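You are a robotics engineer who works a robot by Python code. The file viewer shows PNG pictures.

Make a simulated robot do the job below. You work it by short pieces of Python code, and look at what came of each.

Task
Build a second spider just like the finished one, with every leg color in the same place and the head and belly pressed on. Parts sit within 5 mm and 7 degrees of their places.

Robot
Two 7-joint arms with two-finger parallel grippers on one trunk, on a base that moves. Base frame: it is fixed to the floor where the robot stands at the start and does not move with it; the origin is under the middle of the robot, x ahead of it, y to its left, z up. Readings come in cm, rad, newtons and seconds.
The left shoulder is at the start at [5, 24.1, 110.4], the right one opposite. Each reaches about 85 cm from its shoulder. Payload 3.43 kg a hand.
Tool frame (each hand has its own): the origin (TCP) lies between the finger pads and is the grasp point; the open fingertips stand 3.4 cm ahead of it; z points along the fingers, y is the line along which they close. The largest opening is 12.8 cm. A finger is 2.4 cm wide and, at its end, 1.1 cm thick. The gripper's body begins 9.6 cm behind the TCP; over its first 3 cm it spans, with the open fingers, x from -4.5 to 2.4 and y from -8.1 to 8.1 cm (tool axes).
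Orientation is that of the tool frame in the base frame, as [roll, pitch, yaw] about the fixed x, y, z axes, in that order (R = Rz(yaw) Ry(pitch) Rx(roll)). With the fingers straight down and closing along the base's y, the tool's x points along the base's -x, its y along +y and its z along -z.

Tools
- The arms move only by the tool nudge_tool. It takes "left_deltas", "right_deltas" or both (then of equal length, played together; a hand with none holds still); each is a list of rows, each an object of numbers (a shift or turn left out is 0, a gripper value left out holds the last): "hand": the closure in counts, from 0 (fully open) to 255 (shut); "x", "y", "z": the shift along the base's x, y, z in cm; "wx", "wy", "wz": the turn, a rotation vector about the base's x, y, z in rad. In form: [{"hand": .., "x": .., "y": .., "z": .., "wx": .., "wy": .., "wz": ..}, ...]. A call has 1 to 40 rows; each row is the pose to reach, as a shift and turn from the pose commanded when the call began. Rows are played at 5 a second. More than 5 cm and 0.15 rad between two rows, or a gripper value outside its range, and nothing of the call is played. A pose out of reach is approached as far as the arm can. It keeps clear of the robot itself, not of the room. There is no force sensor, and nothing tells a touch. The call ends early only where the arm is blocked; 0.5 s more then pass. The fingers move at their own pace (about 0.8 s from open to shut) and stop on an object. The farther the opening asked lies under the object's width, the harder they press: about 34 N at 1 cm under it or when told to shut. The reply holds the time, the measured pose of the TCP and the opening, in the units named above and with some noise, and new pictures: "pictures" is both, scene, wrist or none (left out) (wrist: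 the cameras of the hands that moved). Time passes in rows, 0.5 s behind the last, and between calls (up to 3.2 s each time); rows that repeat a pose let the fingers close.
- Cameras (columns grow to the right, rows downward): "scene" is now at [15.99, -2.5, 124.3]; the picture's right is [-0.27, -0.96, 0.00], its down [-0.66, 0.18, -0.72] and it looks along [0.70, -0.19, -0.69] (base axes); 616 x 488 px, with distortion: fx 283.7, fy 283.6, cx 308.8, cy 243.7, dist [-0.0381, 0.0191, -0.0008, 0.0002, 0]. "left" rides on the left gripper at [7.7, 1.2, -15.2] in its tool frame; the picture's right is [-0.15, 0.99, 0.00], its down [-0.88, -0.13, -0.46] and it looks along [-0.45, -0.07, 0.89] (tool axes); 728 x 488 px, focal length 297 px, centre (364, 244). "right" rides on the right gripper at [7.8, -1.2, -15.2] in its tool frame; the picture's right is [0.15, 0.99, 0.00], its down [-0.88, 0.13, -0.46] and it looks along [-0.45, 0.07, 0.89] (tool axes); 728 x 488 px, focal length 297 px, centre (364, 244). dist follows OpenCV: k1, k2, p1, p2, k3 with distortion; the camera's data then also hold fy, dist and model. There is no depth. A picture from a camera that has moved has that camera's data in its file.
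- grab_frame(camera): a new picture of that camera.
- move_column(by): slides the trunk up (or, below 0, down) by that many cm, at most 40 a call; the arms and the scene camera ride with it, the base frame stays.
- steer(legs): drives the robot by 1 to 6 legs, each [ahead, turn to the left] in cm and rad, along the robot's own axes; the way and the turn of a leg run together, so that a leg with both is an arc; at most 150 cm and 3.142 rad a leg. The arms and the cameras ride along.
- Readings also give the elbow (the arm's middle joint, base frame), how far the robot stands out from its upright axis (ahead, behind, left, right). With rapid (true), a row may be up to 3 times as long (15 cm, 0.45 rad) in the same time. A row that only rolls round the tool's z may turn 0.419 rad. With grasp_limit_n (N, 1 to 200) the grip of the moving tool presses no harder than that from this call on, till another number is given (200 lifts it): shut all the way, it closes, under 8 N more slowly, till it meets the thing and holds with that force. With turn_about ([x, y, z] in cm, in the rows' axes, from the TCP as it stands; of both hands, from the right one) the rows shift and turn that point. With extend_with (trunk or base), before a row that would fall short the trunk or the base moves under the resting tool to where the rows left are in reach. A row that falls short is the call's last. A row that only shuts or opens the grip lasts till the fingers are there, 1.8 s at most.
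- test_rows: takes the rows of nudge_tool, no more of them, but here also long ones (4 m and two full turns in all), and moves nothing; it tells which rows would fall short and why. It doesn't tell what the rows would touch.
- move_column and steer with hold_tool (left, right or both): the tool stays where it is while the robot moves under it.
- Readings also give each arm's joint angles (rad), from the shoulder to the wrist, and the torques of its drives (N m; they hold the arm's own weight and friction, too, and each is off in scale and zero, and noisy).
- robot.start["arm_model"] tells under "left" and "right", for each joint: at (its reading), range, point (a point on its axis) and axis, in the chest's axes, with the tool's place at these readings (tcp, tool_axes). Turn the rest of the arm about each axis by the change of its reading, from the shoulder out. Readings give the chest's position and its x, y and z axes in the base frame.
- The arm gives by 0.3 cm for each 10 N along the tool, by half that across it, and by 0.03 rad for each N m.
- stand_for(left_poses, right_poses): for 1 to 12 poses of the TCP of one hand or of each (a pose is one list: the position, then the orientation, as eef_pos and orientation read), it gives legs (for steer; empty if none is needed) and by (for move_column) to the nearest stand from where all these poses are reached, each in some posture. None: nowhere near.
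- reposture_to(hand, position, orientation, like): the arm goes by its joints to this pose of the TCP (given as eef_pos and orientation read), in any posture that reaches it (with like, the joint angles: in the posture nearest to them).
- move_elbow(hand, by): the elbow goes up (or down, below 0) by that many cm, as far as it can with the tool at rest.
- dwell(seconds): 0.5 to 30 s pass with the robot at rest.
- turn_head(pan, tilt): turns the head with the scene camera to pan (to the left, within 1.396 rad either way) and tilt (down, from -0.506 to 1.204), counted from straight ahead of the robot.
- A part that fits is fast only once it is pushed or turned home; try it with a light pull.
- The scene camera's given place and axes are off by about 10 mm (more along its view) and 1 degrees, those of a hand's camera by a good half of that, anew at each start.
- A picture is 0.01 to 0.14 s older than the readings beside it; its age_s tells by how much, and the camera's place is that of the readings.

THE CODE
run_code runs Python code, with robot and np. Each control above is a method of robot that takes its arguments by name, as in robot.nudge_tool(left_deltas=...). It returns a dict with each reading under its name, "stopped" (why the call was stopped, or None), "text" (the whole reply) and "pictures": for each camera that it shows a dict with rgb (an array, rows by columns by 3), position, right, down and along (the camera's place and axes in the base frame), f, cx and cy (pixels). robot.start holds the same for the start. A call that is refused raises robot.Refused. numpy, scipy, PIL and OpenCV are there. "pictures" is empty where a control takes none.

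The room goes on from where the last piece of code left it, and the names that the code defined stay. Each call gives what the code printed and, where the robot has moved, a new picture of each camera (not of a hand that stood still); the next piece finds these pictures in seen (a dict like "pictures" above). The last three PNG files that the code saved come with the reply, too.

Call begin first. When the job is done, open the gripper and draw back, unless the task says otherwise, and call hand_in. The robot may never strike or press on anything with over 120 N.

Request:
begin()

```text
The code runs in /workdir/runs/start0.
t: 0.0
left_eef_pos: [41.88, 13.82, 106.01]
left_orientation: [3.141, 0.002, -3.141]
left_gripper_width: 12.78
left_joint angles: [1.868, 0.583, -1.33, 1.724, -1.246, 1.92, -1.911]
left_joint torques: [8.93, -0.54, 5.21, -2.18, -0.18, -0.01, 0.03]
left_elbow: [30.64, 39.62, 118.81]
right_eef_pos: [30.33, -21.39, 112.65]
right_orientation: [3.141, -0.001, 3.14]
right_gripper_width: 12.82
right_joint angles: [-0.134, 2.435, 0.766, 1.995, -0.59, 1.58, -2.297]
right_joint torques: [7.33, 5.26, 3.86, -4.04, 0.06, 0.0, -0.04]
right_elbow: [9.93, -43.28, 134.34]
trunk travel left (down, up): [-27.5, 12.6]
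robot x, y, heading: [-0.04, -0.13, 0.001]
stands out: [46.3, 28.0, 46.1, 50.4]
chest position: [-0.01, 0.02, 110.36]
chest axes: [[1.0, 0.0, 0.0], [0.0, 1.0, 0.0], [0.0, 0.0, 1.0]]
head pan, tilt: [-0.271, 0.761]
at 0 s; pictures: scene, right, left
```

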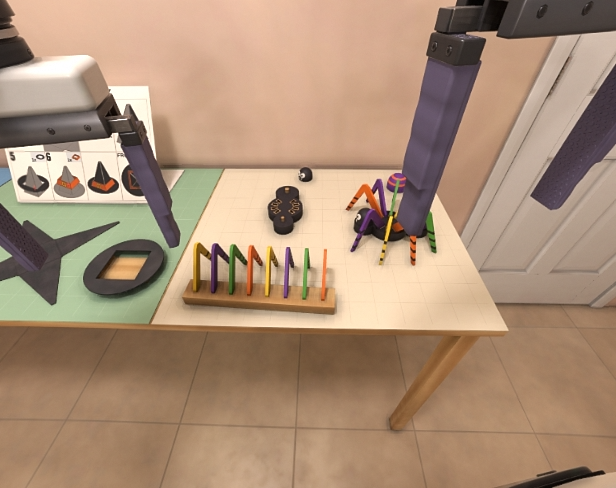

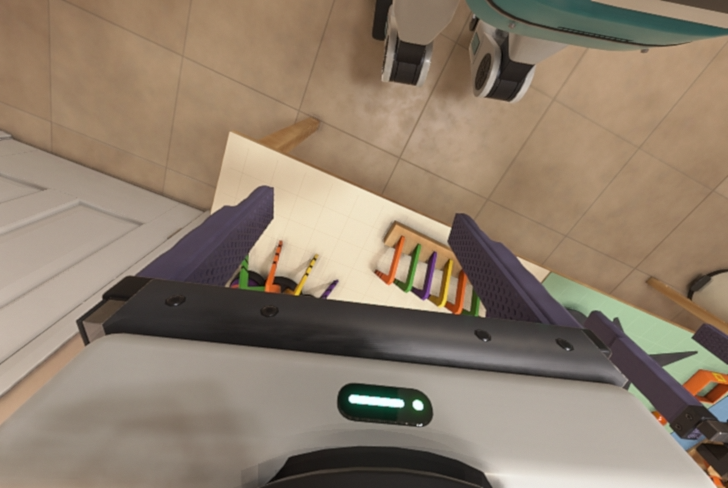

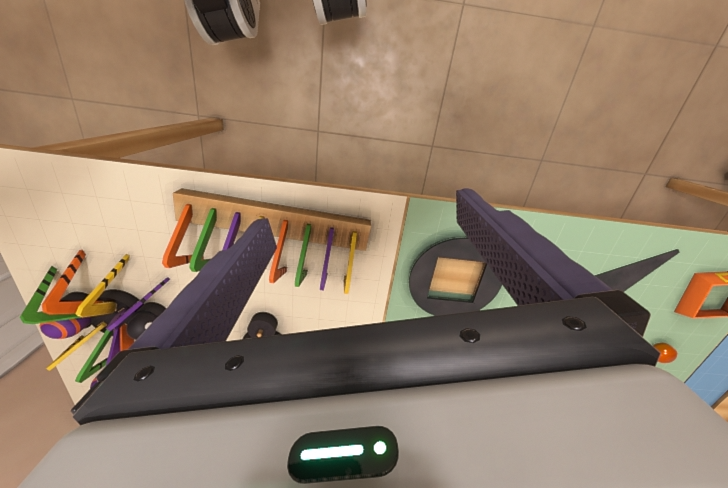

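```python
import numpy as np, cv2, json
from PIL import Image
s=robot.start
print(s.keys())
for k,v in s['pictures'].items():
    print(k,{a:(b if a!='rgb' else b.shape) for a,b in v.items()})
print(s['arm_model'])
im=s['pictures']['scene']['rgb']
Image.fromarray(im[140:350,160:520]).resize((1440,840),Image.LANCZOS).save('a.png')
```

```text
dict_keys(['stopped', 'text', 't', 'left_eef_pos', 'left_orientation', 'left_gripper_width', 'left_joint angles', 'left_joint torques', 'left_elbow', 'right_eef_pos', 'right_orientation', 'right_gripper_width', 'right_joint angles', 'right_joint torques', 'right_elbow', 'trunk travel left (down, up)', 'robot x, y, heading', 'stands out', 'chest position', 'chest axes', 'head pan, tilt', 'pictures', 'arm_model'])
scene {'position': array([ 15.99,  -2.5 , 124.3 ]), 'right': array([-0.2677, -0.9635,  0.    ]), 'down': array([-0.6647,  0.1847, -0.7239]), 'along': array([ 0.6975, -0.1938, -0.6899]), 'f': 283.7, 'cx': 308.8, 'cy': 243.7, 'fy': 283.6, 'dist': array([-0.0381,  0.0191, -0.0008,  0.0002,  0.    ]), 'model': 'radial', 'age_s': 0.047, 'rgb': (488, 616, 3)}
right {'position': array([ 22.69, -22.37, 127.84]), 'right': array([-1.450e-01,  9.894e-01, -1.000e-04]), 'down': array([0.8806, 0.1291, 0.4559]), 'along': array([ 0.4511,  0.066 , -0.89  ]), 'f': 297.3, 'cx': 364.0, 'cy': 244.0, 'age_s': 0.02, 'rgb': (488, 728, 3)}
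left {'position': array([ 34.1 ,  14.92, 121.33]), 'right': array([ 1.451e-01,  9.894e-01, -2.000e-04]), 'down': array([ 0.8799, -0.129 ,  0.4572]), 'along': array([ 0.4523, -0.0665, -0.8894]), 'f': 297.3, 'cx': 364.0, 'cy': 244.0, 'age_s': 0.028, 'rgb': (488, 728, 3)}
{'left': {'at': [1.86803, 0.58277, -1.33064, 1.72421, -1.24669, 1.91951, -1.91096], 'range': [[-1.15192, 2.96706], [-0.40143, 2.56563], [-2.56563, 2.56563], [0.03491, 2.51327], [-2.86234, 2.86234], [-2.00713, 2.00713], [-3.00197, 3.00197]], 'point': [[5.0, 17.67, 0.0], [5.0, 24.11, 0.0], [12.42, 29.23, 2.27], [30.63, 39.55, 8.35], [35.36, 31.89, 12.23], [41.77, 13.83, 19.21], [41.78, 13.83, 13.71]], 'axis': [[0.0, -1.0, 0.0], [-0.2928, 0.0, 0.9562], [-0.7984, -0.5503, -0.2445], [0.4096, -0.1986, -0.8904], [-0.3142, 0.8856, -0.3421], [0.9423, 0.3348, 0.0011], [-0.0012, 0.0001, 1.0]], 'slides': [False, False, False, False, False, False, False], 'tcp': [41.8, 13.82, -4.39], 'tool_axes': [[-1.0, -0.0011, -0.0012], [-0.0011, 1.0, -0.0001], [0.0012, -0.0001, -1.0]]}, 'right': {'at': [-0.13474, 2.43491, 0.76672, 1.99491, -0.59027, 1.57917, -2.29633], 'range': [[-1.15192, 2.96706], [-0.40143, 2.56563], [-2.56563, 2.56563], [0.03491, 2.51327], [-2.86234, 2.86234], [-2.00713, 2.00713], [-3.00197, 3.00197]], 'point': [[5.0, -17.68, 0.0], [5.0, -24.12, 0.0], [5.95, -30.15, 7.01], [9.72, -43.19, 24.06], [16.91, -36.76, 25.8], [30.45, -21.5, 25.98], [30.45, -21.5, 20.48]], 'axis': [[0.0, -1.0, 0.0], [-0.9909, 0.0, 0.1344], [0.1022, -0.6494, 0.7536], [-0.6246, 0.5477, 0.5567], [0.6635, 0.7481, 0.0085], [-0.7481, 0.6635, 0.0001], [0.0, 0.0001, -1.0]], 'slides': [False, False, False, False, False, False, False], 'tcp': [30.45, -21.49, 2.38], 'tool_axes': [[-1.0, 0.0, 0.0], [0.0, 1.0, 0.0001], [0.0, 0.0001, -1.0]]}}
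at 0 s; pictures: a.png
```

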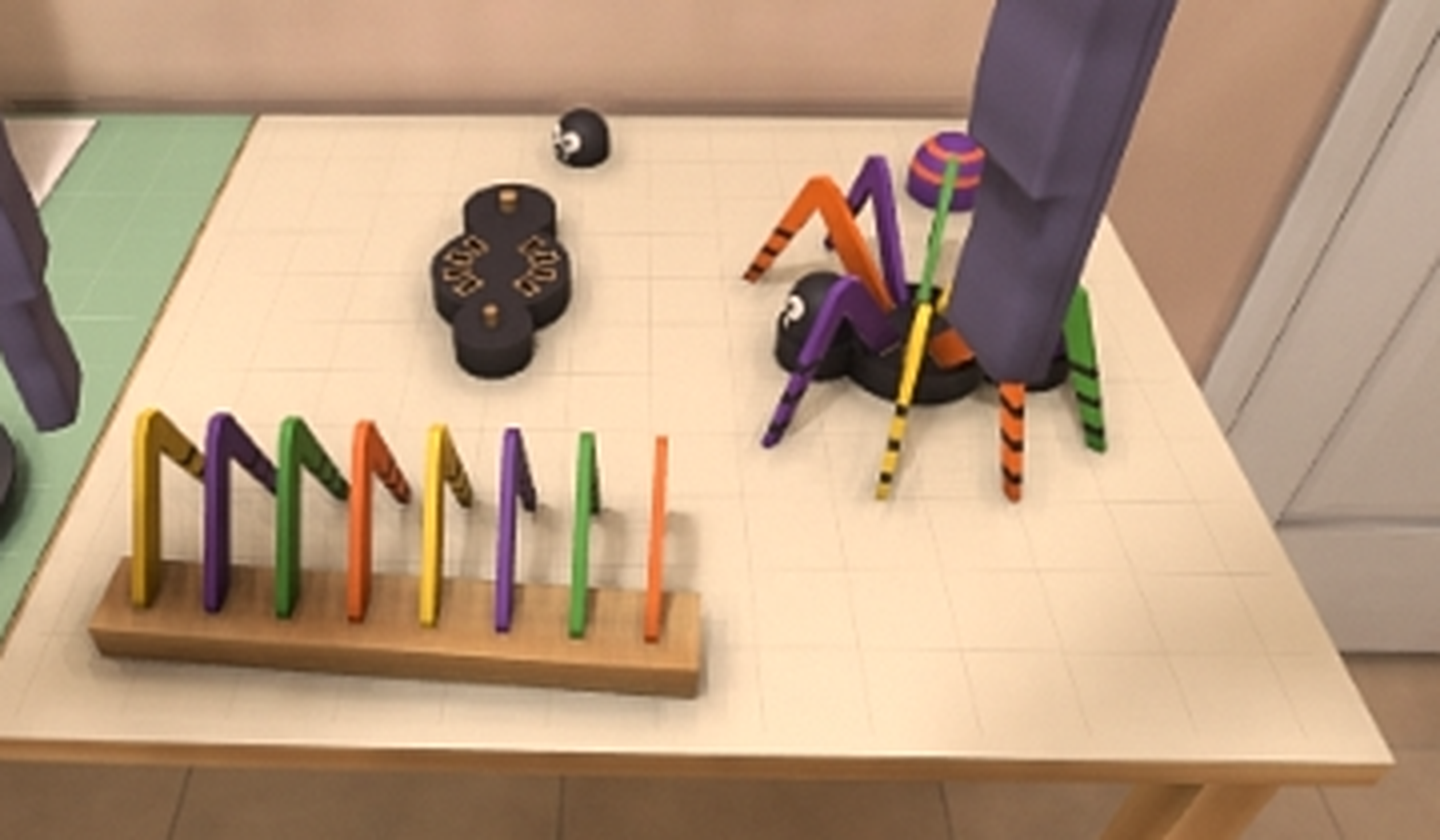

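```python
from scipy.spatial.transform import Rotation as Rot
import pickle, os
np.set_printoptions(precision=3,suppress=True,linewidth=160)
def camR(c): 
    M=np.array([c['right'],c['down'],c['along']],float).T
    U,_,Vt=np.linalg.svd(M); return U@Vt
def KD(c):
    K=np.array([[c['f'],0,c['cx']],[0,c.get('fy',c['f']),c['cy']],[0,0,1.]])
    D=np.array(c.get('dist',np.zeros(5)),float)
    return K,D
def ray(c,uv):
    K,D=KD(c)
    p=cv2.undistortPoints(np.array(uv,float).reshape(-1,1,2),K,D).reshape(-1,2)
    d=np.c_[p,np.ones(len(p))]@camR(c).T
    d/=np.linalg.norm(d,axis=1)[:,None]
    return d if np.ndim(uv)>1 else d[0]
def proj(c,P):
    K,D=KD(c)
    Pc=(np.array(P,float).reshape(-1,3)-c['position'])@camR(c)
    uv,_=cv2.projectPoints(Pc,np.zeros(3),np.zeros(3),K,D)
    uv=uv.reshape(-1,2)
    return uv if np.ndim(P)>1 else uv[0]
def onz(c,uv,z):
    d=ray(c,uv); o=np.array(c['position'])
    if d.ndim==1: return o+d*(z-o[2])/d[2]
    return o+d*((z-o[2])/d[:,2])[:,None]
def tri(obs):
    A=np.zeros((3,3));b=np.zeros(3)
    for c,uv in obs:
        d=ray(c,uv);M=np.eye(3)-np.outer(d,d);A+=M;b+=M@c['position']
    P=np.linalg.solve(A,b)
    return P,[np.round(proj(c,P)-np.array(uv),1) for c,uv in obs]
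P0=s['pictures']
print('corner',tri([(P0['scene'],(508,330)),(P0['right'],(230,132))]))
print('green edge',tri([(P0['scene'],(150,323)),(P0['right'],(549,273)),(P0['left'],(408,197))]))
print('rack',tri([(P0['scene'],(335,307)),(P0['right'],(394,223)),(P0['left'],(174,192))]))
```

```text
corner (array([ 30.491, -41.304,  81.164]), [array([-1.8, -1.5]), array([-0.8, -2.4])])
green edge (array([49.601, 18.969, 77.696]), [array([-2.7,  4.2]), array([-0.1,  1.8]), array([-3.1,  2.4])])
rack (array([ 42.73 , -14.428,  79.925]), [array([-2.4,  3.3]), array([-1.8,  2.9]), array([-3.5, -0.6])])
at 0 s; pictures: none, as the robot has not moved
```

```python
c=P0['scene']
for n,uv,z in [('body',(285,208),81),('peg near',(283,218),82),('peg far',(287,190),82),('head',(305,175),80),('belly',(397,183),80),('model',(388,222),81),('rackL',(184,297),80),('rackR',(335,307),80),('back L',(224,169),78),('corner',(508,330),78),('green',(150,323),78)]:
    print(n,onz(c,uv,z))
```

```text
body [ 74.114 -12.348  81.   ]
peg near [ 68.985 -10.825  82.   ]
peg far [ 80.595 -14.338  82.   ]
head [ 90.279 -21.94   80.   ]
belly [ 78.731 -46.806  80.   ]
model [ 61.96  -35.104  81.   ]
rackL [52.95  11.889 80.   ]
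rackR [ 43.235 -15.066  80.   ]
back L [104.623   1.857  78.   ]
corner [ 31.209 -44.241  78.   ]
green [50.167 18.449 78.   ]
at 0 s; pictures: none, as the robot has not moved
```

```python
c=P0['right']
for n,uv,z in [('wheel',(410,84),0),('wheel2',(505,100),0),('teal',(560,45),25),('teal',(470,5),25),('leg',(318,124),0)]:
    print(n,onz(c,uv,z))
print(robot.stand_for(right_poses=[[90,-22,82,np.pi,0,np.pi]]))
print(robot.stand_for(right_poses=[[90,-22,82,np.pi,0,np.pi],[78,-46,82,np.pi,0,np.pi],[74,-12,90,np.pi,0,np.pi]]))
r=robot.turn_head(pan=0,tilt=1.2)
print(r['text'])
Image.fromarray(r['pictures']['scene']['rgb']).save('a.png')
```

```text
wheel [17.595 -5.523  0.   ]
wheel2 [17.604 32.031  0.   ]
teal [ 2.563 31.998 25.   ]
teal [-2.56  3.41 25.  ]
leg [ 36.747 -38.938   0.   ]
{'stopped': None, 'text': 'legs: [[22.5, 0.0], [0.0, 1.047]]\nby: -10.0', 'legs': [[22.5, 0.0], [0.0, 1.047]], 'by': -10.0, 'pictures': {}}
{'stopped': None, 'text': 'legs: [[0.0, -0.321], [23.72, 0.0], [0.0, 1.368]]\nby: -10.0', 'legs': [[0.0, -0.321], [23.72, 0.0], [0.0, 1.368]], 'by': -10.0, 'pictures': {}}
t: 1.3
left_eef_pos: [41.88, 13.82, 106.0]
left_orientation: [3.141, 0.002, -3.141]
left_gripper_width: 12.78
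left_joint angles: [1.868, 0.583, -1.33, 1.724, -1.246, 1.92, -1.911]
left_joint torques: [8.9, -0.51, 5.26, -2.17, -0.16, -0.04, 0.05]
left_elbow: [30.64, 39.62, 118.81]
right_eef_pos: [30.33, -21.39, 112.65]
right_orientation: [3.141, -0.001, 3.14]
right_gripper_width: 12.82
right_joint angles: [-0.134, 2.435, 0.766, 1.995, -0.59, 1.58, -2.297]
right_joint torques: [7.38, 5.28, 3.79, -4.08, 0.07, -0.02, -0.04]
right_elbow: [9.93, -43.28, 134.34]
trunk travel left (down, up): [-27.5, 12.6]
robot x, y, heading: [-0.04, -0.13, 0.001]
stands out: [46.3, 28.0, 46.1, 50.4]
chest position: [-0.01, 0.02, 110.36]
chest axes: [[1.0, 0.0, 0.0], [0.0, 1.0, 0.0], [0.0, 0.0, 1.0]]
head pan, tilt: [0.0, 1.199]
at 1 s; pictures: scene, a.png
```

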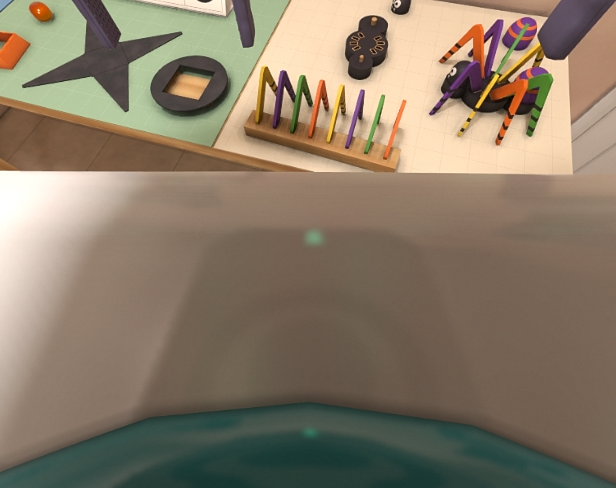

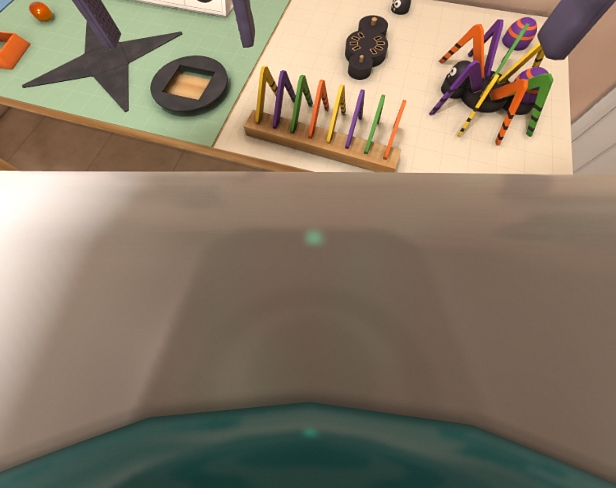

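```python
ST={'last':r}
LOG=[]
def upd(r):
    if 'right_eef_pos' in r: ST['last']=r
    if r.get('stopped'): print('STOPPED:',r['stopped'])
    return r
def pose(h,r=None):
    r=r or ST['last']
    return np.array(r[h+'_eef_pos'],float),Rot.from_euler('xyz',r[h+'_orientation'])
def mkrows(p0,R0,wps,step=3.0,astep=0.12):
    # wps: list of (pos,Rot,hand or None[,step])
    rows=[];p,R=p0,R0
    for w in wps:
        q,Q,g=w[:3]; st=w[3] if len(w)>3 else step
        q=np.array(q,float)
        rv=(Q*R.inv()).as_rotvec()
        n=max(1,int(np.ceil(max(np.linalg.norm(q-p)/st,np.linalg.norm(rv)/astep)-1e-9)))
        for i in range(1,n+1):
            pp=p+(q-p)*i/n; RR=Rot.from_rotvec(rv*i/n)*R
            d=pp-p0; w_=(RR*R0.inv()).as_rotvec()
            row=dict(x=float(d[0]),y=float(d[1]),z=float(d[2]),wx=float(w_[0]),wy=float(w_[1]),wz=float(w_[2]))
            if g is not None: row['hand']=float(g)
            rows.append(row)
        p,R=q,Q
    return rows
def test(h,wps,**k):
    p0,R0=pose(h)
    rows=mkrows(p0,R0,wps,step=k.get('step',5),astep=k.get('astep',.15))
    return robot.test_rows(**{h+'_deltas':rows[:40]})['text']
def brief(h,r=None):
    r=r or ST['last']
    print(h,'t',r['t'],'pos',r[h+'_eef_pos'],'rpy',r[h+'_orientation'],'w',r[h+'_gripper_width'],'q',r[h+'_joint angles'],'elb',r[h+'_elbow'])
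def go(h,wps,step=3.0,astep=0.12,pics=None,quiet=False,**k):
    p0,R0=pose(h)
    rows=mkrows(p0,R0,wps,step,astep)
    assert len(rows)<=40,len(rows)
    a={h+'_deltas':rows}
    if pics: a['pictures']=pics
    r=upd(robot.nudge_tool(**a,**k))
    p,R=pose(h)
    if not quiet:
        brief(h); print('   err',p-np.array(wps[-1][0]),(R*wps[-1][1].inv()).as_rotvec())
    return r
def snap(cam):
    r=robot.grab_frame(camera=cam); c=r['pictures'][cam]; LOG.append((cam,c)); return c
def save(c,name,box=None,sc=2):
    im=c['rgb'] if isinstance(c,dict) else c
    if box is not None:
        x0,y0,x1,y1=box; im=im[y0:y1,x0:x1]
    Image.fromarray(im).resize((int(im.shape[1]*sc),int(im.shape[0]*sc)),Image.BICUBIC).save(name)
DOWN=Rot.from_euler('xyz',[np.pi,0,np.pi])
def Rz(a): return Rot.from_rotvec([0,0,a])
def Ry(a): return Rot.from_rotvec([0,a,0])
def Rx(a): return Rot.from_rotvec([a,0,0])
r=upd(robot.turn_head(pan=-0.27,tilt=0.8))
print(test('right',[([34,-18,110],Ry(0.5)*DOWN,None)]))
print(robot.grab_frame(camera='right').keys())
```

```text
every row is in reach
dict_keys(['stopped', 'text', 'taken', 'pictures'])
at 3 s; pictures: scene
```

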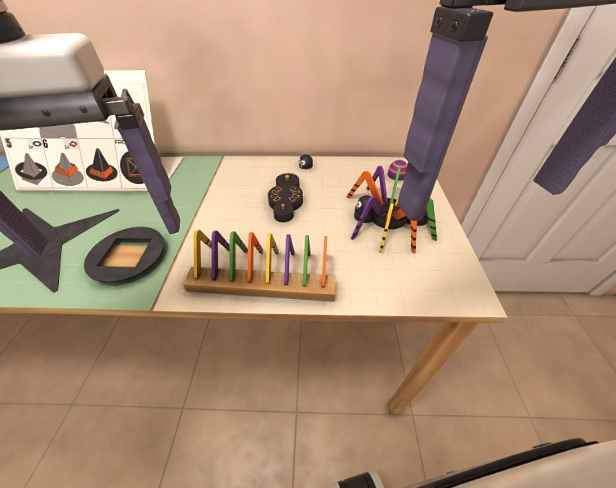

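```python
r=go('right',[([38,-18,110],Ry(0.5)*DOWN,None)])
```

```text
right t 4.0 pos [37.34, -18.4, 110.4] rpy [3.139, -0.458, -3.137] w 12.82 q [-0.934, 2.564, 1.3, 1.463, -0.682, 2.009, -2.183] elb [27.08, -39.65, 126.03]
   err [-0.66 -0.4   0.4 ] [ 0.002 -0.042  0.003]
at 4 s; pictures: scene, right
```

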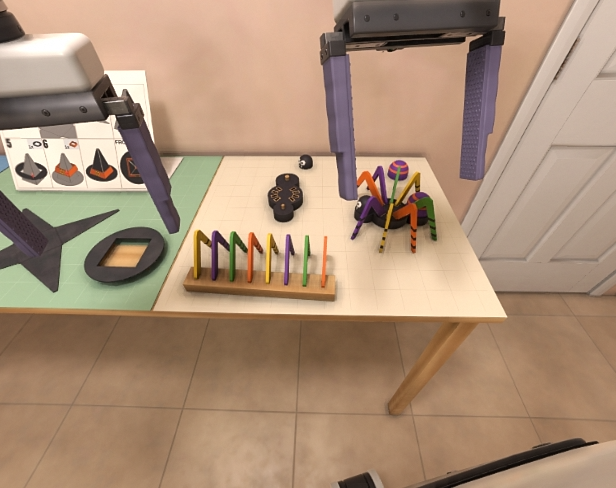

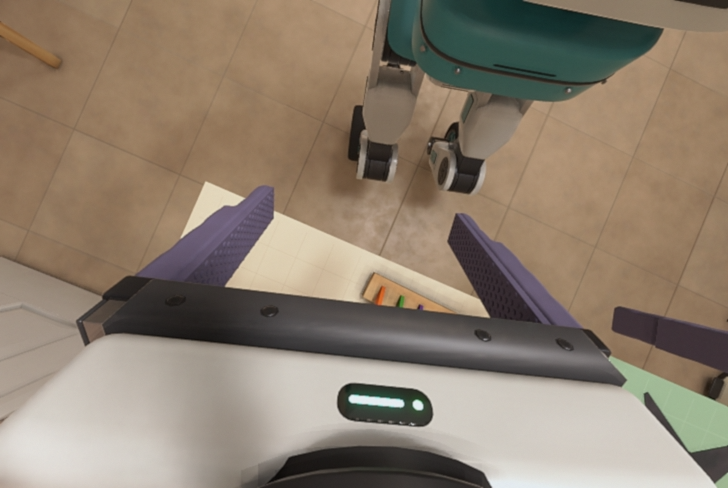

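```python
c1=seen['right'];c0=P0['right']
save(c1,'a.png',(330,0,700,220),3.5);save(c0,'b.png',(350,0,728,140),3.5)
print(tri([(c0,(408,68)),(c1,(378,166))]))
print(tri([(c0,(511,80)),(c1,(467,178))]))
print(tri([(c0,(230,132)),(c1,(205,181))]))
print(c1['position'],ST['last']['stands out'])
```

```text
(array([ 16.133, -12.659,  44.792]), [array([-0.1,  0. ]), array([ 0.1, -0. ])])
(array([14.585, 14.512, 40.763]), [array([-0.2,  0. ]), array([ 0.1, -0. ])])
(array([ 31.248, -42.241,  78.693]), [array([-0.2,  0. ]), array([0.2, 0. ])])
[ 37.14 -19.41 127.43] [53.5, 28.0, 46.1, 46.4]
at 4 s; pictures: a.png, b.png
```

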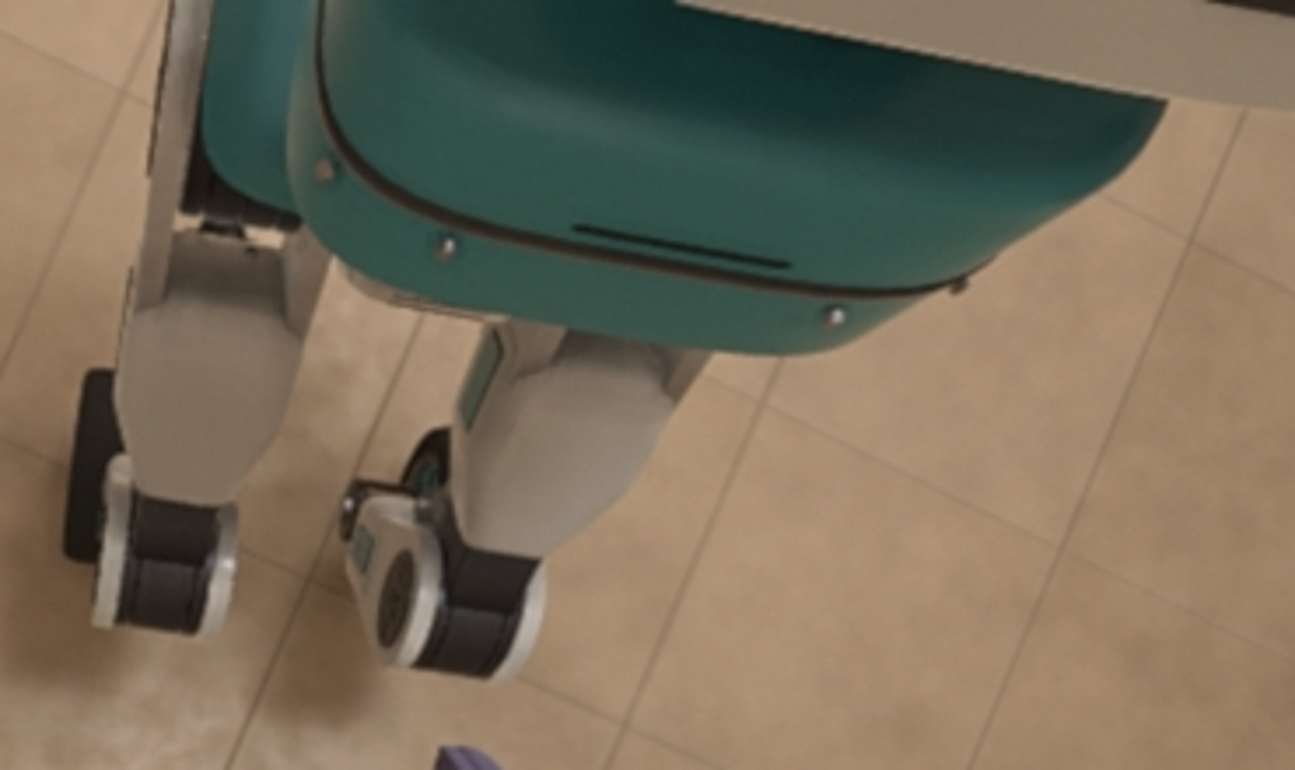

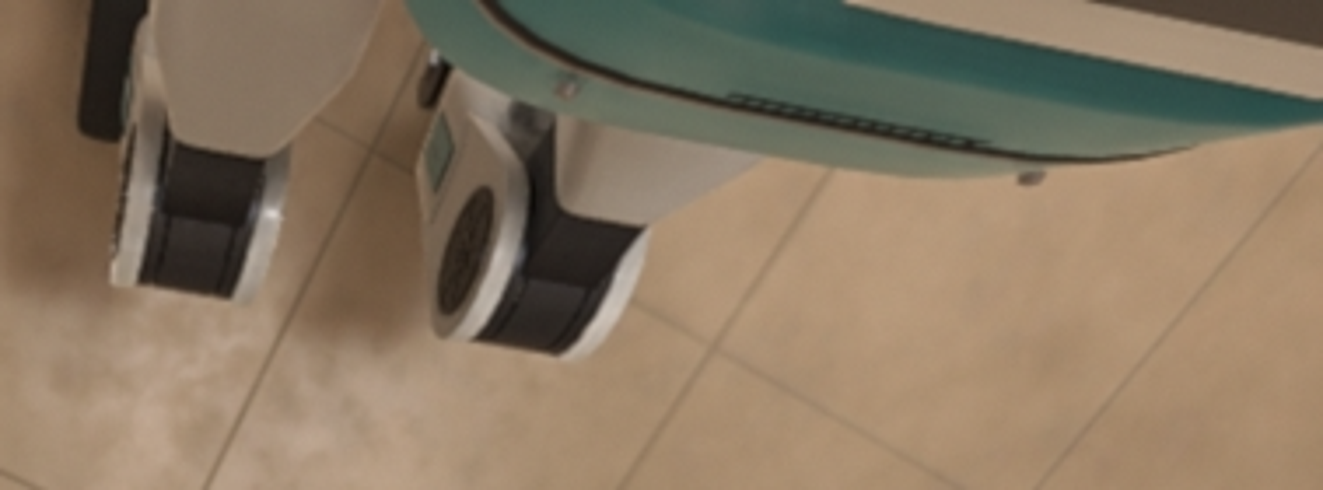

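```python
print(tri([(c0,(350+567/3.5,90/3.5)),(c1,(330+447/3.5,245/3.5))]))
print(tri([(c0,(350+1031/3.5,178/3.5)),(c1,(330+834/3.5,316/3.5))]))
```

```text
(array([14.584, -8.275, 90.837]), [array([ 0.9, -0.1]), array([-0.7,  0.1])])
(array([14.614,  6.353, 90.8  ]), [array([ 1.3, -0.1]), array([-1. ,  0.2])])
at 4 s; pictures: none, as the robot has not moved
```

```python
r=go('right',[([36,-24,110],DOWN,None)])
r=upd(robot.steer(legs=[[0,-0.29],[13,0]]))
print(r['text'])
r=upd(robot.turn_head(pan=0,tilt=0.8))
```

```text
right t 5.2 pos [36.1, -23.9, 109.84] rpy [3.14, 0.006, 3.137] w 12.82 q [-0.632, 2.25, 1.197, 1.904, -0.92, 1.751, -2.175] elb [17.72, -47.18, 126.8]
   err [ 0.1   0.1  -0.16] [ 0.002 -0.006 -0.005]
t: 7.7
left_eef_pos: [56.4, -2.57, 105.93]
left_orientation: [3.141, 0.002, 2.851]
left_gripper_width: 12.78
left_joint angles: [1.868, 0.583, -1.33, 1.724, -1.246, 1.92, -1.911]
left_joint torques: [9.13, -0.11, 5.31, -2.18, -0.13, -0.02, 0.04]
left_elbow: [53.05, 25.48, 118.59]
right_eef_pos: [39.96, -36.9, 109.89]
right_orientation: [3.141, 0.001, 2.842]
right_gripper_width: 12.82
right_joint angles: [-0.634, 2.251, 1.196, 1.902, -0.916, 1.751, -2.173]
right_joint torques: [11.13, 5.12, 5.57, -2.71, 0.07, 0.01, -0.04]
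right_elbow: [15.93, -53.95, 126.86]
trunk travel left (down, up): [-27.5, 12.6]
robot x, y, heading: [12.09, -3.67, -0.295]
stands out: [46.3, 28.0, 46.2, 53.9]
chest position: [12.34, -3.77, 110.29]
chest axes: [[0.9576, -0.2881, -0.0003], [0.2881, 0.9576, 0.0], [0.0003, -0.0001, 1.0]]
head pan, tilt: [-0.271, 0.799]
at 9 s; pictures: scene, right, left
```

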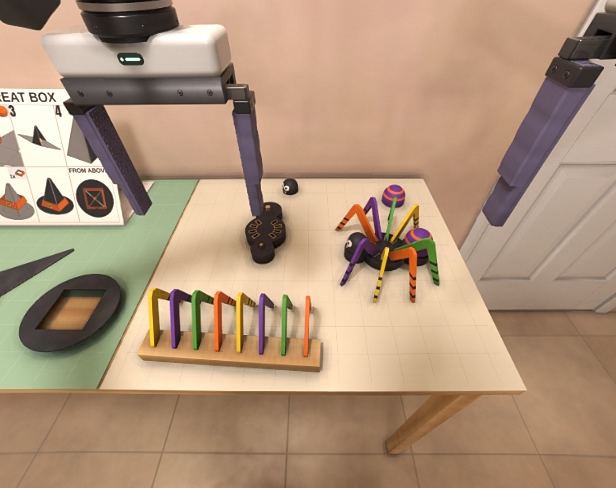

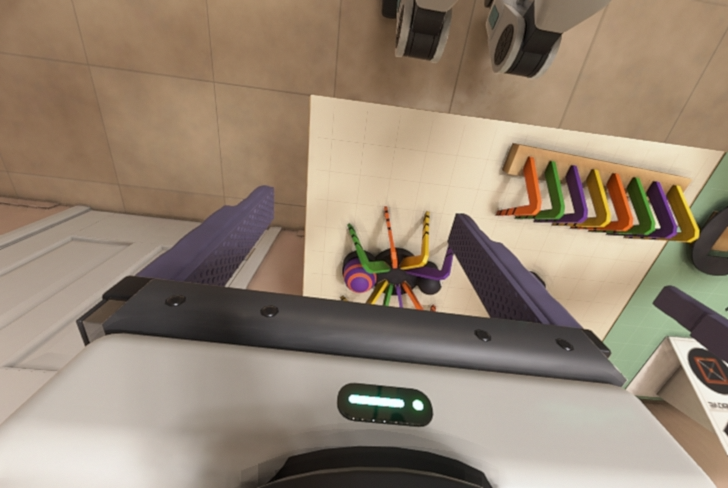

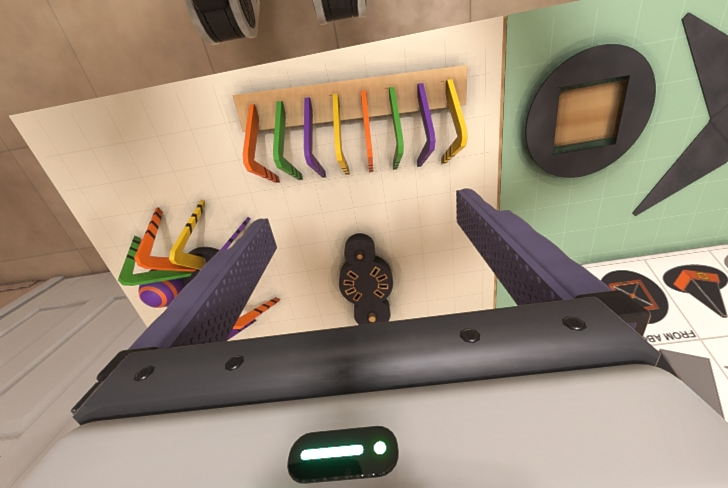

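```python
V={}
V['s1']=seen['scene'];V['r1']=seen['right'];V['l1']=seen['left']
save(V['s1'],'a.png',(230,165,460,315),6)
save(V['r1'],'b.png',(320,130,728,320),3.5)
save(V['l1'],'c.png',(100,60,480,340),3.7)
```

```text
at 9 s; pictures: a.png, b.png, c.png
```

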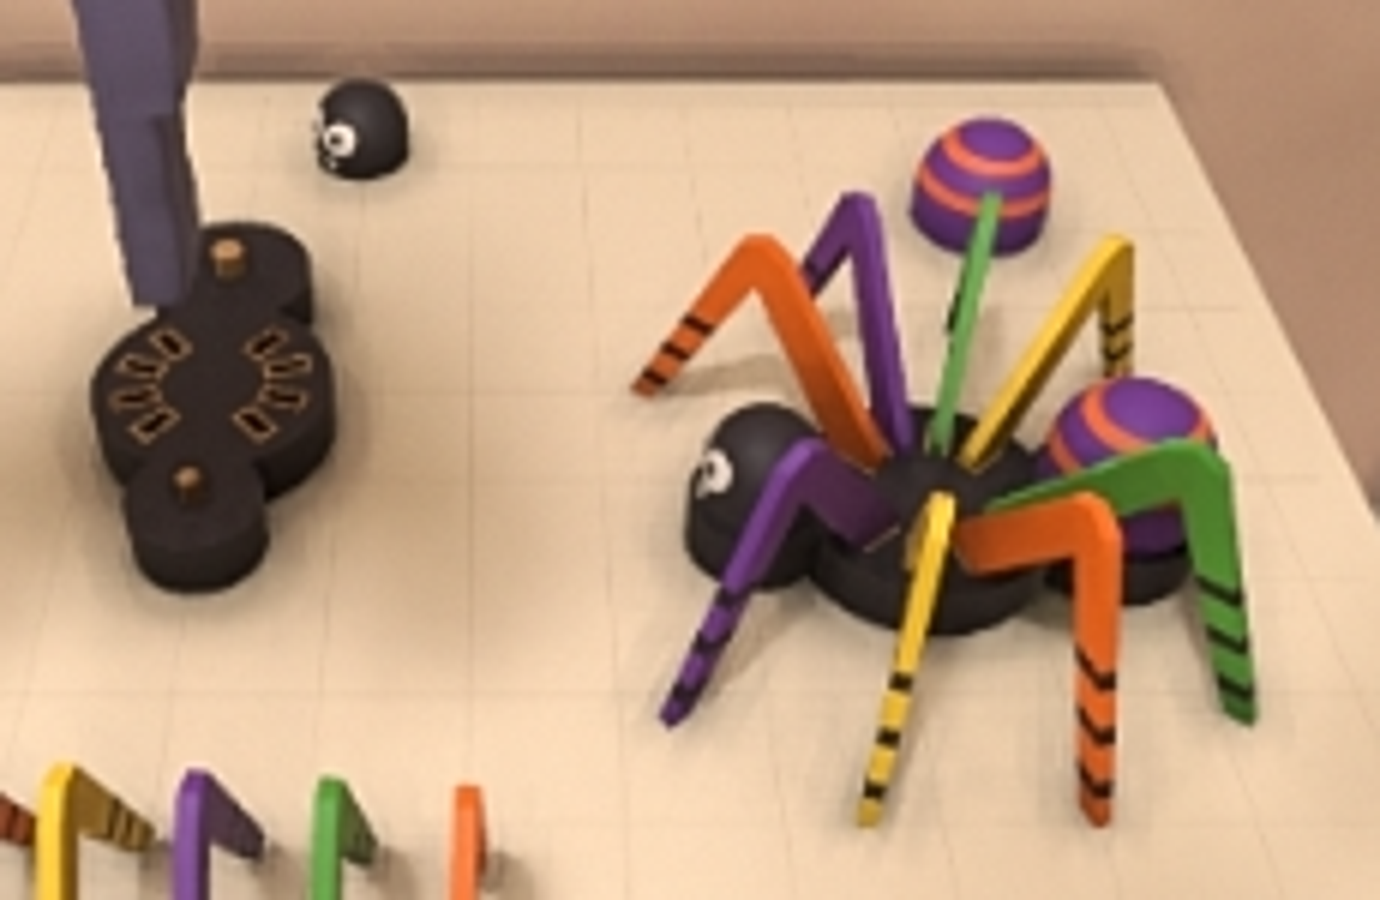

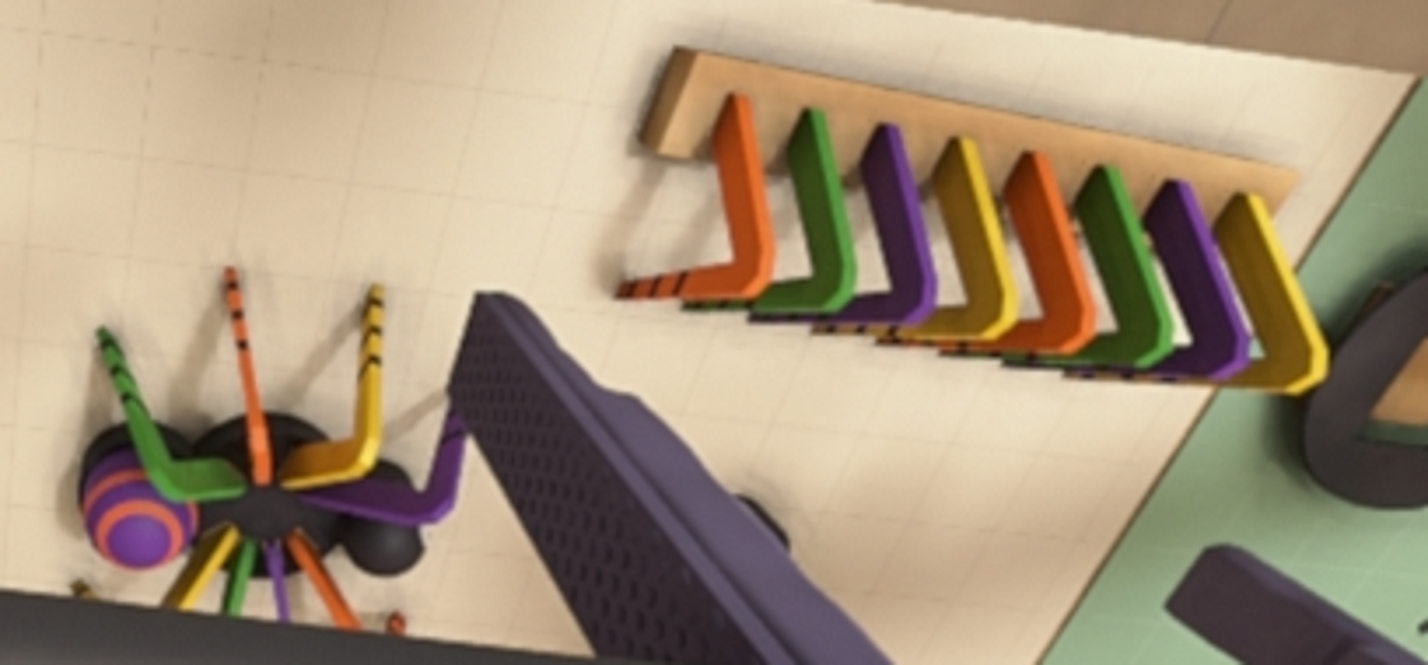

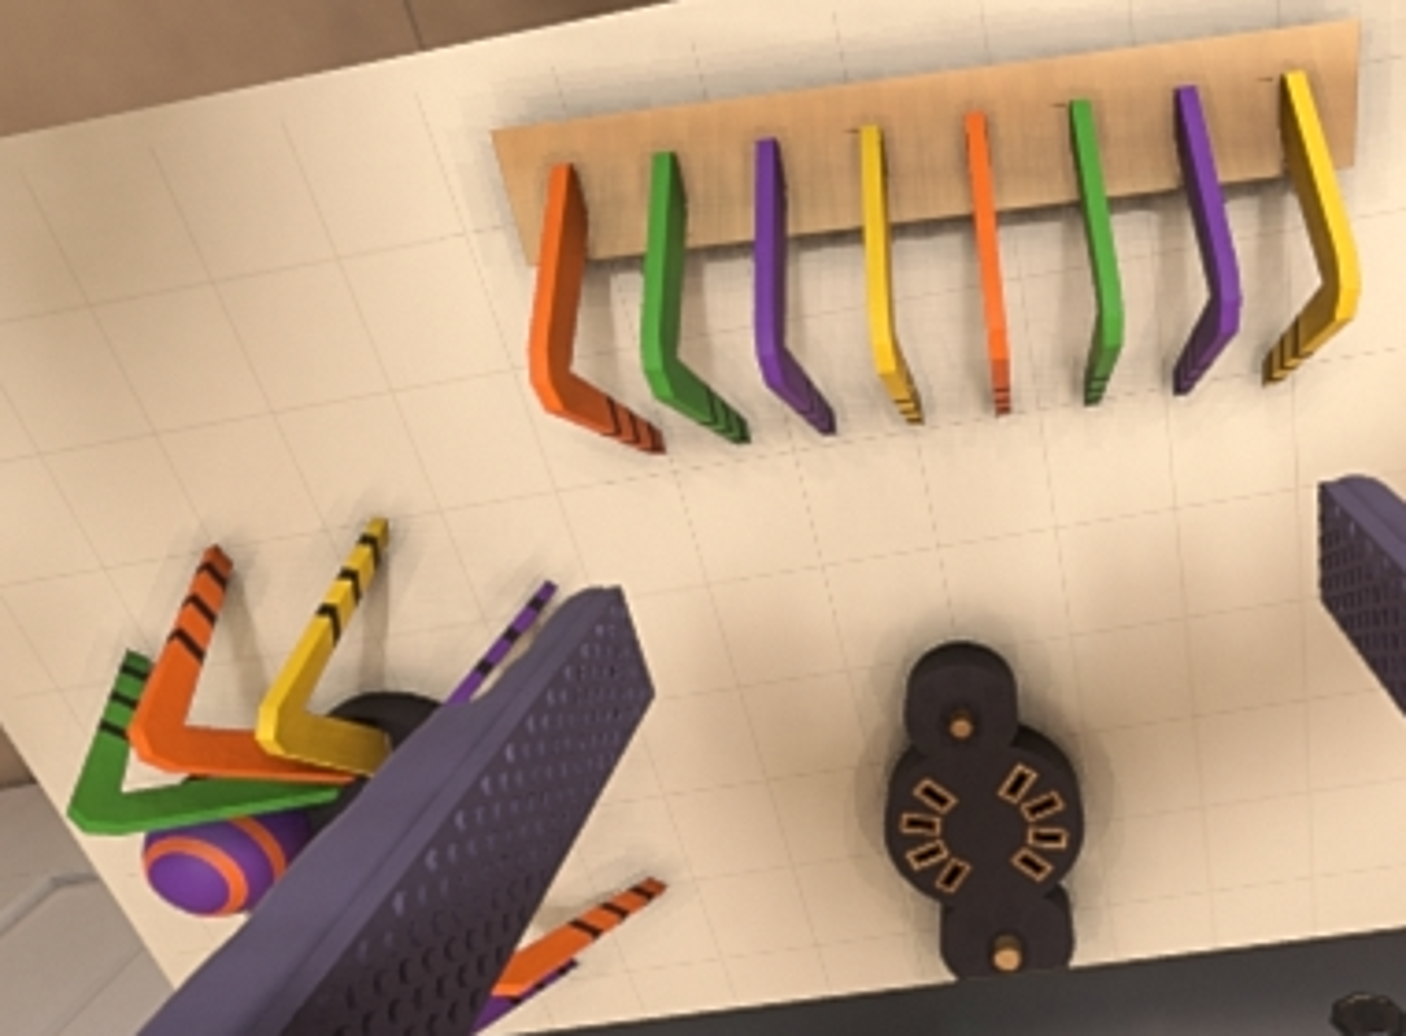

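```python
TH=-0.293
T2B=Rz(TH)
def tb(p): return T2B.apply(np.array(p,float))
def bt(p): return T2B.inv().apply(np.array(p,float))
def L(x,y): return (100+x/3.7,60+y/3.7)
def Rr(x,y): return (320+x/3.5,130+y/3.5)
for n,a,b in [('root o',L(564,164),Rr(739,95)),('foot o',L(660,452),Rr(617,293)),('knee o',L(550,410),Rr(755,297)),('root y',L(1294,72),Rr(1250,195)),('knee y',L(1345,322),Rr(1305,390)),('rack c',L(492,130),Rr(697,50)),('rack c2',L(1359,19),Rr(1298,173)),('model foot',L(379,520),Rr(377,286)),('model foot',L(218,549),Rr(231,268))]:
    P,e=tri([(V['l1'],a),(V['r1'],b)]);print(n,bt(P),e)
def S(x,y): return (230+x/6,165+y/6)
for n,a,b in [('peg1',L(960,727),S(188,477)),('peg2',L(1007,958),S(228,250))]:
    P,e=tri([(V['l1'],a),(V['s1'],b)]);print(n,bt(P),e)
AM=s['arm_model']
def fk(h,q,full=False):
    m=AM[h];R=np.eye(3);t=np.zeros(3);pts=[];axs=[]
    for i in range(7):
        a=np.array(m['axis'][i]);p=np.array(m['point'][i])
        pts.append(R@p+t);axs.append(R@a)
        Ri=Rot.from_rotvec(a*(q[i]-m['at'][i])).as_matrix()
        t=R@(p-Ri@p)+t;R=R@Ri
    P=R@np.array(m['tcp'])+t;RR=R@np.array(m['tool_axes']).T
    return (P,RR,np.array(pts),np.array(axs)) if full else (P,RR)
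def chest(r=None):
    r=r or ST['last'];M=np.array(r['chest axes']).T;U,_,Vt=np.linalg.svd(M)
    return np.array(r['chest position']),U@Vt
for h in ['left','right']:
    cp,cR=chest();P,RR=fk(h,ST['last'][h+'_joint angles']);print(cp+cR@P,pose(h)[0],(Rot.from_matrix(cR@RR)*pose(h)[1].inv()).as_rotvec())
```

```text
root o [46.323  0.91  79.763] [array([-0.1, -0.5]), array([-0.2,  0.3])]
foot o [56.918  0.469 76.743] [array([-0.2, -2. ]), array([-0.6,  1.7])]
knee o [52.983  0.68  86.669] [array([-0.2, -1.4]), array([-0.4,  1.1])]
root y [47.227 25.701 79.214] [array([-0. ,  0.4]), array([ 0.2, -0.2])]
knee y [53.903 25.409 86.191] [array([ 0.1, -2.1]), array([-0.9,  1.4])]
rack c [44.906 -1.33  79.327] [array([-0.2, -0.9]), array([-0.3,  0.7])]
rack c2 [46.033 28.04  78.487] [array([-0.1,  0.9]), array([ 0.5, -0.5])]
model foot [ 57.915 -11.608  77.499] [array([-0.2, -1.6]), array([-0.4,  1.4])]
model foot [ 58.096 -18.799  77.467] [array([-0.3, -2. ]), array([-0.4,  1.8])]
peg1 [70.069 10.545 80.806] [array([-2.7,  3.4]), array([-2.3,  2.2])]
peg2 [84.092 10.709 79.615] [array([-2.4,  3.6]), array([-2. ,  2.4])]
[ 56.37   -2.583 105.92 ] [ 56.44  -2.57 105.95] [-0.001  0.002 -0.001]
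[ 40.034 -37.054 109.768] [ 39.99 -36.92 109.9 ] [-0.     0.001  0.002]
at 9 s; pictures: none, as the robot has not moved
```

```python
from scipy.optimize import least_squares
def ik(h,P,R,q0,cp,cR,marg=0.05,wreg=0.02):
    lo=np.array(AM[h]['range'])[:,0]+marg;hi=np.array(AM[h]['range'])[:,1]-marg
    Pc=cR.T@(np.array(P)-cp);Rc=cR.T@R.as_matrix();q0=np.clip(q0,lo+1e-3,hi-1e-3)
    def f(q):
        p,r=fk(h,q);return np.r_[p-Pc,20*Rot.from_matrix(r@Rc.T).as_rotvec(),wreg*(q-q0)]
    def J(q):
        p,r,pts,ax=fk(h,q,True);return np.vstack([np.cross(ax,p-pts).T,20*ax.T,wreg*np.eye(7)])
    o=least_squares(f,q0,jac=J,bounds=(lo,hi),max_nfev=60)
    return o.x,np.linalg.norm(o.fun[:6])
def TD(yaw=0,tilt=0): return Rz(TH+yaw)*Ry(tilt)*DOWN
def pl(p,R): return [float(x) for x in p]+[float(x) for x in R.as_euler('xyz')]
ps=[pl(tb([50.5,v,z]),TD()) for v in (1,26) for z in (85,98)]
for a in np.radians([40,73,107,140,-40,-73,-107,-140]):
    ps.append(pl(tb([77+5.5*np.cos(a),10.5+5.5*np.sin(a),86]),TD(a)))
print(robot.stand_for(left_poses=ps)['text']);print(robot.stand_for(right_poses=ps)['text'])
ql=np.array(ST['last']['left_joint angles'])
for ub,vb,hd,zc in [(20,0,0,110),(19,-3,-0.3,110),(17,0,-0.45,110),(19,0,-0.6,110),(19,0,-0.45,118)]:
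    cp=tb([ub,vb,zc]);cR=Rz(TH+hd).as_matrix();print('stand',ub,vb,hd,zc)
    for p in ps:
        best=None
        for j7 in (-2,0,2):
            q0=ql.copy();q0[6]=j7
            q,e=ik('left',p[:3],Rot.from_euler('xyz',p[3:]),q0,cp,cR)
            if best is None or e<best[1]-0.01: best=(q,e)
        print('  ',bt(p[:3]).round(0),best[0].round(2),round(best[1],2))
```

```text
legs: [[0.0, -0.785], [10.61, 0.0], [0.0, 0.524]]
by: -10.0
legs: [[0.0, 1.25], [23.72, 0.0], [0.0, -0.726]]
by: -20.0
stand 20 0 0 110
   [51.  1. 85.] [ 1.54  0.28 -1.59  2.08 -1.61  1.56 -1.34] 0.0
   [51.  1. 98.] [ 1.82  0.27 -1.4   2.   -1.25  1.68 -1.38] 0.0
   [51. 26. 85.] [ 1.52  1.24 -1.58  2.41 -1.62  1.55 -1.97] 0.0
   [51. 26. 98.] [ 1.78  1.18 -1.33  2.32 -1.21  1.83 -1.95] 0.0
   [81. 14. 86.] [ 1.57  0.25 -1.58  0.86 -1.56  1.56 -1.83] 0.0
   [79. 16. 86.] [ 1.56  0.38 -1.57  1.09 -1.57  1.56 -1.16] 0.0
   [75. 16. 86.] [ 1.55  0.47 -1.56  1.29 -1.59  1.57 -0.45] 0.0
   [73. 14. 86.] [ 1.55  0.49 -1.54  1.42 -1.6   1.58  0.23] 0.0
   [81.  7. 86.] [ 1.84 -0.09 -2.46  0.69 -0.66  1.28  2.95] 0.0
   [79.  5. 86.] [ 1.62  0.09 -1.69  0.88 -1.46  1.51  2.65] 0.0
   [75.  5. 86.] [ 1.59  0.19 -1.62  1.12 -1.54  1.54  2.2 ] 0.0
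   [73.  7. 86.] [ 1.56  0.3  -1.56  1.31 -1.58  1.57  1.71] 0.0
stand 19 -3 -0.3 110
   [51.  1. 85.] [ 1.48  0.73 -1.54  2.38 -1.64  1.6  -1.19] 0.0
   [51.  1. 98.] [ 1.84  0.71 -1.38  2.29 -1.17  1.7  -1.21] 0.0
   [51. 26. 85.] [ 1.17  1.87 -1.3   2.46 -1.52  1.43 -2.24] 1.99
   [51. 26. 98.] [ 1.82  1.77 -1.24  2.46 -1.13  1.96 -2.07] 0.08
   [81. 14. 86.] [ 1.55  0.86 -1.55  1.33 -1.58  1.57 -1.68] 0.0
   [79. 16. 86.] [ 1.55  0.97 -1.55  1.48 -1.59  1.57 -1.06] 0.0
   [75. 16. 86.] [ 1.54  1.04 -1.54  1.64 -1.59  1.57 -0.38] 0.0
   [73. 14. 86.] [ 1.54  1.05 -1.54  1.75 -1.59  1.58  0.3 ] 0.0
   [81.  7. 86.] [ 1.57  0.7  -1.59  1.28 -1.57  1.55 -2.95] 0.26
   [79.  5. 86.] [ 1.51  0.7  -1.49  1.38 -1.63  1.61  2.84] 0.0
   [75.  5. 86.] [ 1.53  0.77 -1.53  1.55 -1.6   1.59  2.35] 0.0
   [73.  7. 86.] [ 1.53  0.86 -1.53  1.69 -1.59  1.58  1.83] 0.0
stand 17 0 -0.45 110
   [51.  1. 85.] [ 1.48  0.82 -1.54  2.39 -1.64  1.59 -1.13] 0.0
   [51.  1. 98.] [ 1.85  0.8  -1.4   2.3  -1.18  1.71 -1.15] 0.0
   [51. 26. 85.] [ 1.15  1.99 -1.33  2.46 -1.47  1.38 -2.22] 2.86
   [51. 26. 98.] [ 1.69  1.9  -1.1   2.46 -1.09  1.96 -2.03] 0.91
   [81. 14. 86.] [ 1.55  1.02 -1.55  1.38 -1.58  1.57 -1.63] 0.0
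   [79. 16. 86.] [ 1.55  1.12 -1.55  1.53 -1.58  1.57 -1.01] 0.0
   [75. 16. 86.] [ 1.55  1.19 -1.55  1.69 -1.58  1.57 -0.33] 0.0
   [73. 14. 86.] [ 1.54  1.19 -1.55  1.8  -1.58  1.57  0.35] 0.0
   [81.  7. 86.] [ 1.55  0.84 -1.56  1.31 -1.58  1.57 -2.92] 0.0
   [79.  5. 86.] [ 1.52  0.85 -1.51  1.43 -1.61  1.59  2.89] 0.0
   [75.  5. 86.] [ 1.54  0.91 -1.53  1.58 -1.59  1.58  2.4 ] 0.0
   [73.  7. 86.] [ 1.54  1.   -1.54  1.73 -1.59  1.58  1.88] 0.0
stand 19 0 -0.6 110
   [51.  1. 85.] [ 1.03  0.85 -1.08  2.46 -1.67  1.9  -1.02] 1.86
   [51.  1. 98.] [ 1.91  0.95 -1.39  2.46 -1.08  1.7  -0.98] 0.0
   [51. 26. 85.] [ 1.19  2.36 -1.5   2.46 -1.37  1.29 -2.49] 4.93
   [51. 26. 98.] [ 1.59  2.29 -0.98  2.46 -0.98  1.96 -2.24] 2.89
   [81. 14. 86.] [ 1.56  1.33 -1.57  1.64 -1.57  1.56 -1.54] 0.0
   [79. 16. 86.] [ 1.57  1.43 -1.58  1.76 -1.57  1.56 -0.94] 0.0
   [75. 16. 86.] [ 1.58  1.5  -1.59  1.9  -1.57  1.56 -0.27] 0.0
   [73. 14. 86.] [ 1.58  1.5  -1.59  2.01 -1.58  1.56  0.41] 0.0
   [81.  7. 86.] [ 1.55  1.15 -1.56  1.59 -1.58  1.57 -2.81] 0.0
   [79.  5. 86.] [ 2.21  1.   -2.46  1.69 -1.26  1.22  2.95] 0.0
   [75.  5. 86.] [ 1.54  1.2  -1.55  1.83 -1.58  1.57  2.5 ] 0.0
   [73.  7. 86.] [ 1.55  1.28 -1.56  1.95 -1.58  1.56  1.97] 0.0
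stand 19 0 -0.45 118
   [51.  1. 85.] [ 1.24  0.78 -1.63  2.37 -1.94  1.54 -1.09] 0.0
   [51.  1. 98.] [ 1.63  0.78 -1.48  2.43 -1.44  1.63 -1.04] 0.0
   [51. 26. 85.] [ 0.63  1.93 -1.31  2.46 -1.78  0.96 -2.08] 2.73
   [51. 26. 98.] [ 1.39  2.03 -1.27  2.46 -1.27  1.64 -2.24] 3.95
   [81. 14. 86.] [ 1.41  1.04 -1.6   1.45 -1.63  1.39 -1.58] 0.0
   [79. 16. 86.] [ 1.4   1.14 -1.61  1.59 -1.65  1.38 -0.96] 0.0
   [75. 16. 86.] [ 1.39  1.2  -1.61  1.74 -1.67  1.38 -0.28] 0.0
   [73. 14. 86.] [ 1.36  1.2  -1.59  1.84 -1.7   1.39  0.4 ] 0.0
   [81.  7. 86.] [ 1.43  0.86 -1.61  1.38 -1.64  1.4  -2.87] 0.0
   [79.  5. 86.] [ 1.27  0.86 -1.39  1.49 -1.76  1.5   2.93] 0.0
   [75.  5. 86.] [ 1.34  0.92 -1.52  1.64 -1.72  1.45  2.45] 0.0
   [73.  7. 86.] [ 1.35  1.   -1.55  1.77 -1.72  1.43  1.93] 0.0
at 9 s; pictures: scene
```

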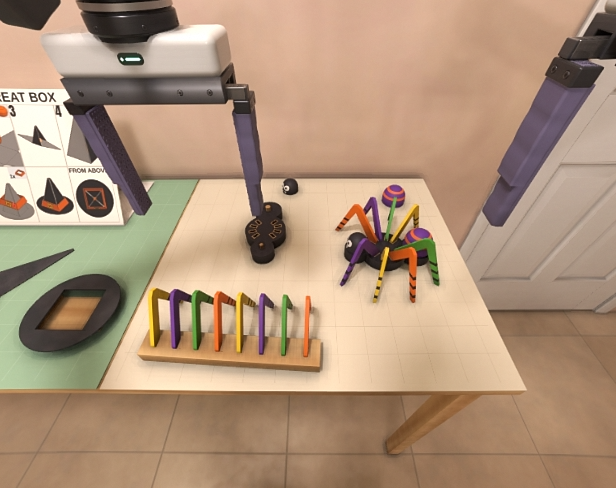

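```python
r=upd(robot.steer(legs=[[7.5,0]]))
print(r['text']); print(bt(r['chest position']))
```

```text
t: 10.2
left_eef_pos: [63.57, -4.72, 105.96]
left_orientation: [3.141, 0.0, 2.853]
left_gripper_width: 12.78
left_joint angles: [1.868, 0.583, -1.33, 1.724, -1.246, 1.92, -1.911]
left_joint torques: [9.17, -0.12, 5.12, -2.23, -0.14, -0.03, 0.04]
left_elbow: [60.26, 23.51, 118.62]
right_eef_pos: [47.32, -39.22, 109.72]
right_orientation: [-3.141, 0.002, 2.845]
right_gripper_width: 12.82
right_joint angles: [-0.634, 2.251, 1.196, 1.902, -0.916, 1.751, -2.173]
right_joint torques: [11.15, 5.21, 5.57, -2.84, 0.07, -0.05, -0.07]
right_elbow: [23.11, -56.02, 126.52]
trunk travel left (down, up): [-27.5, 12.6]
robot x, y, heading: [19.57, -5.76, -0.29]
stands out: [46.3, 28.0, 46.2, 53.9]
chest position: [19.58, -5.88, 110.39]
chest axes: [[0.9581, -0.2863, -0.0005], [0.2863, 0.9581, 0.0], [0.0004, -0.0002, 1.0]]
head pan, tilt: [0.002, 0.799]
[ 20.444   0.026 110.39 ]
at 10 s; pictures: scene, right, left
```

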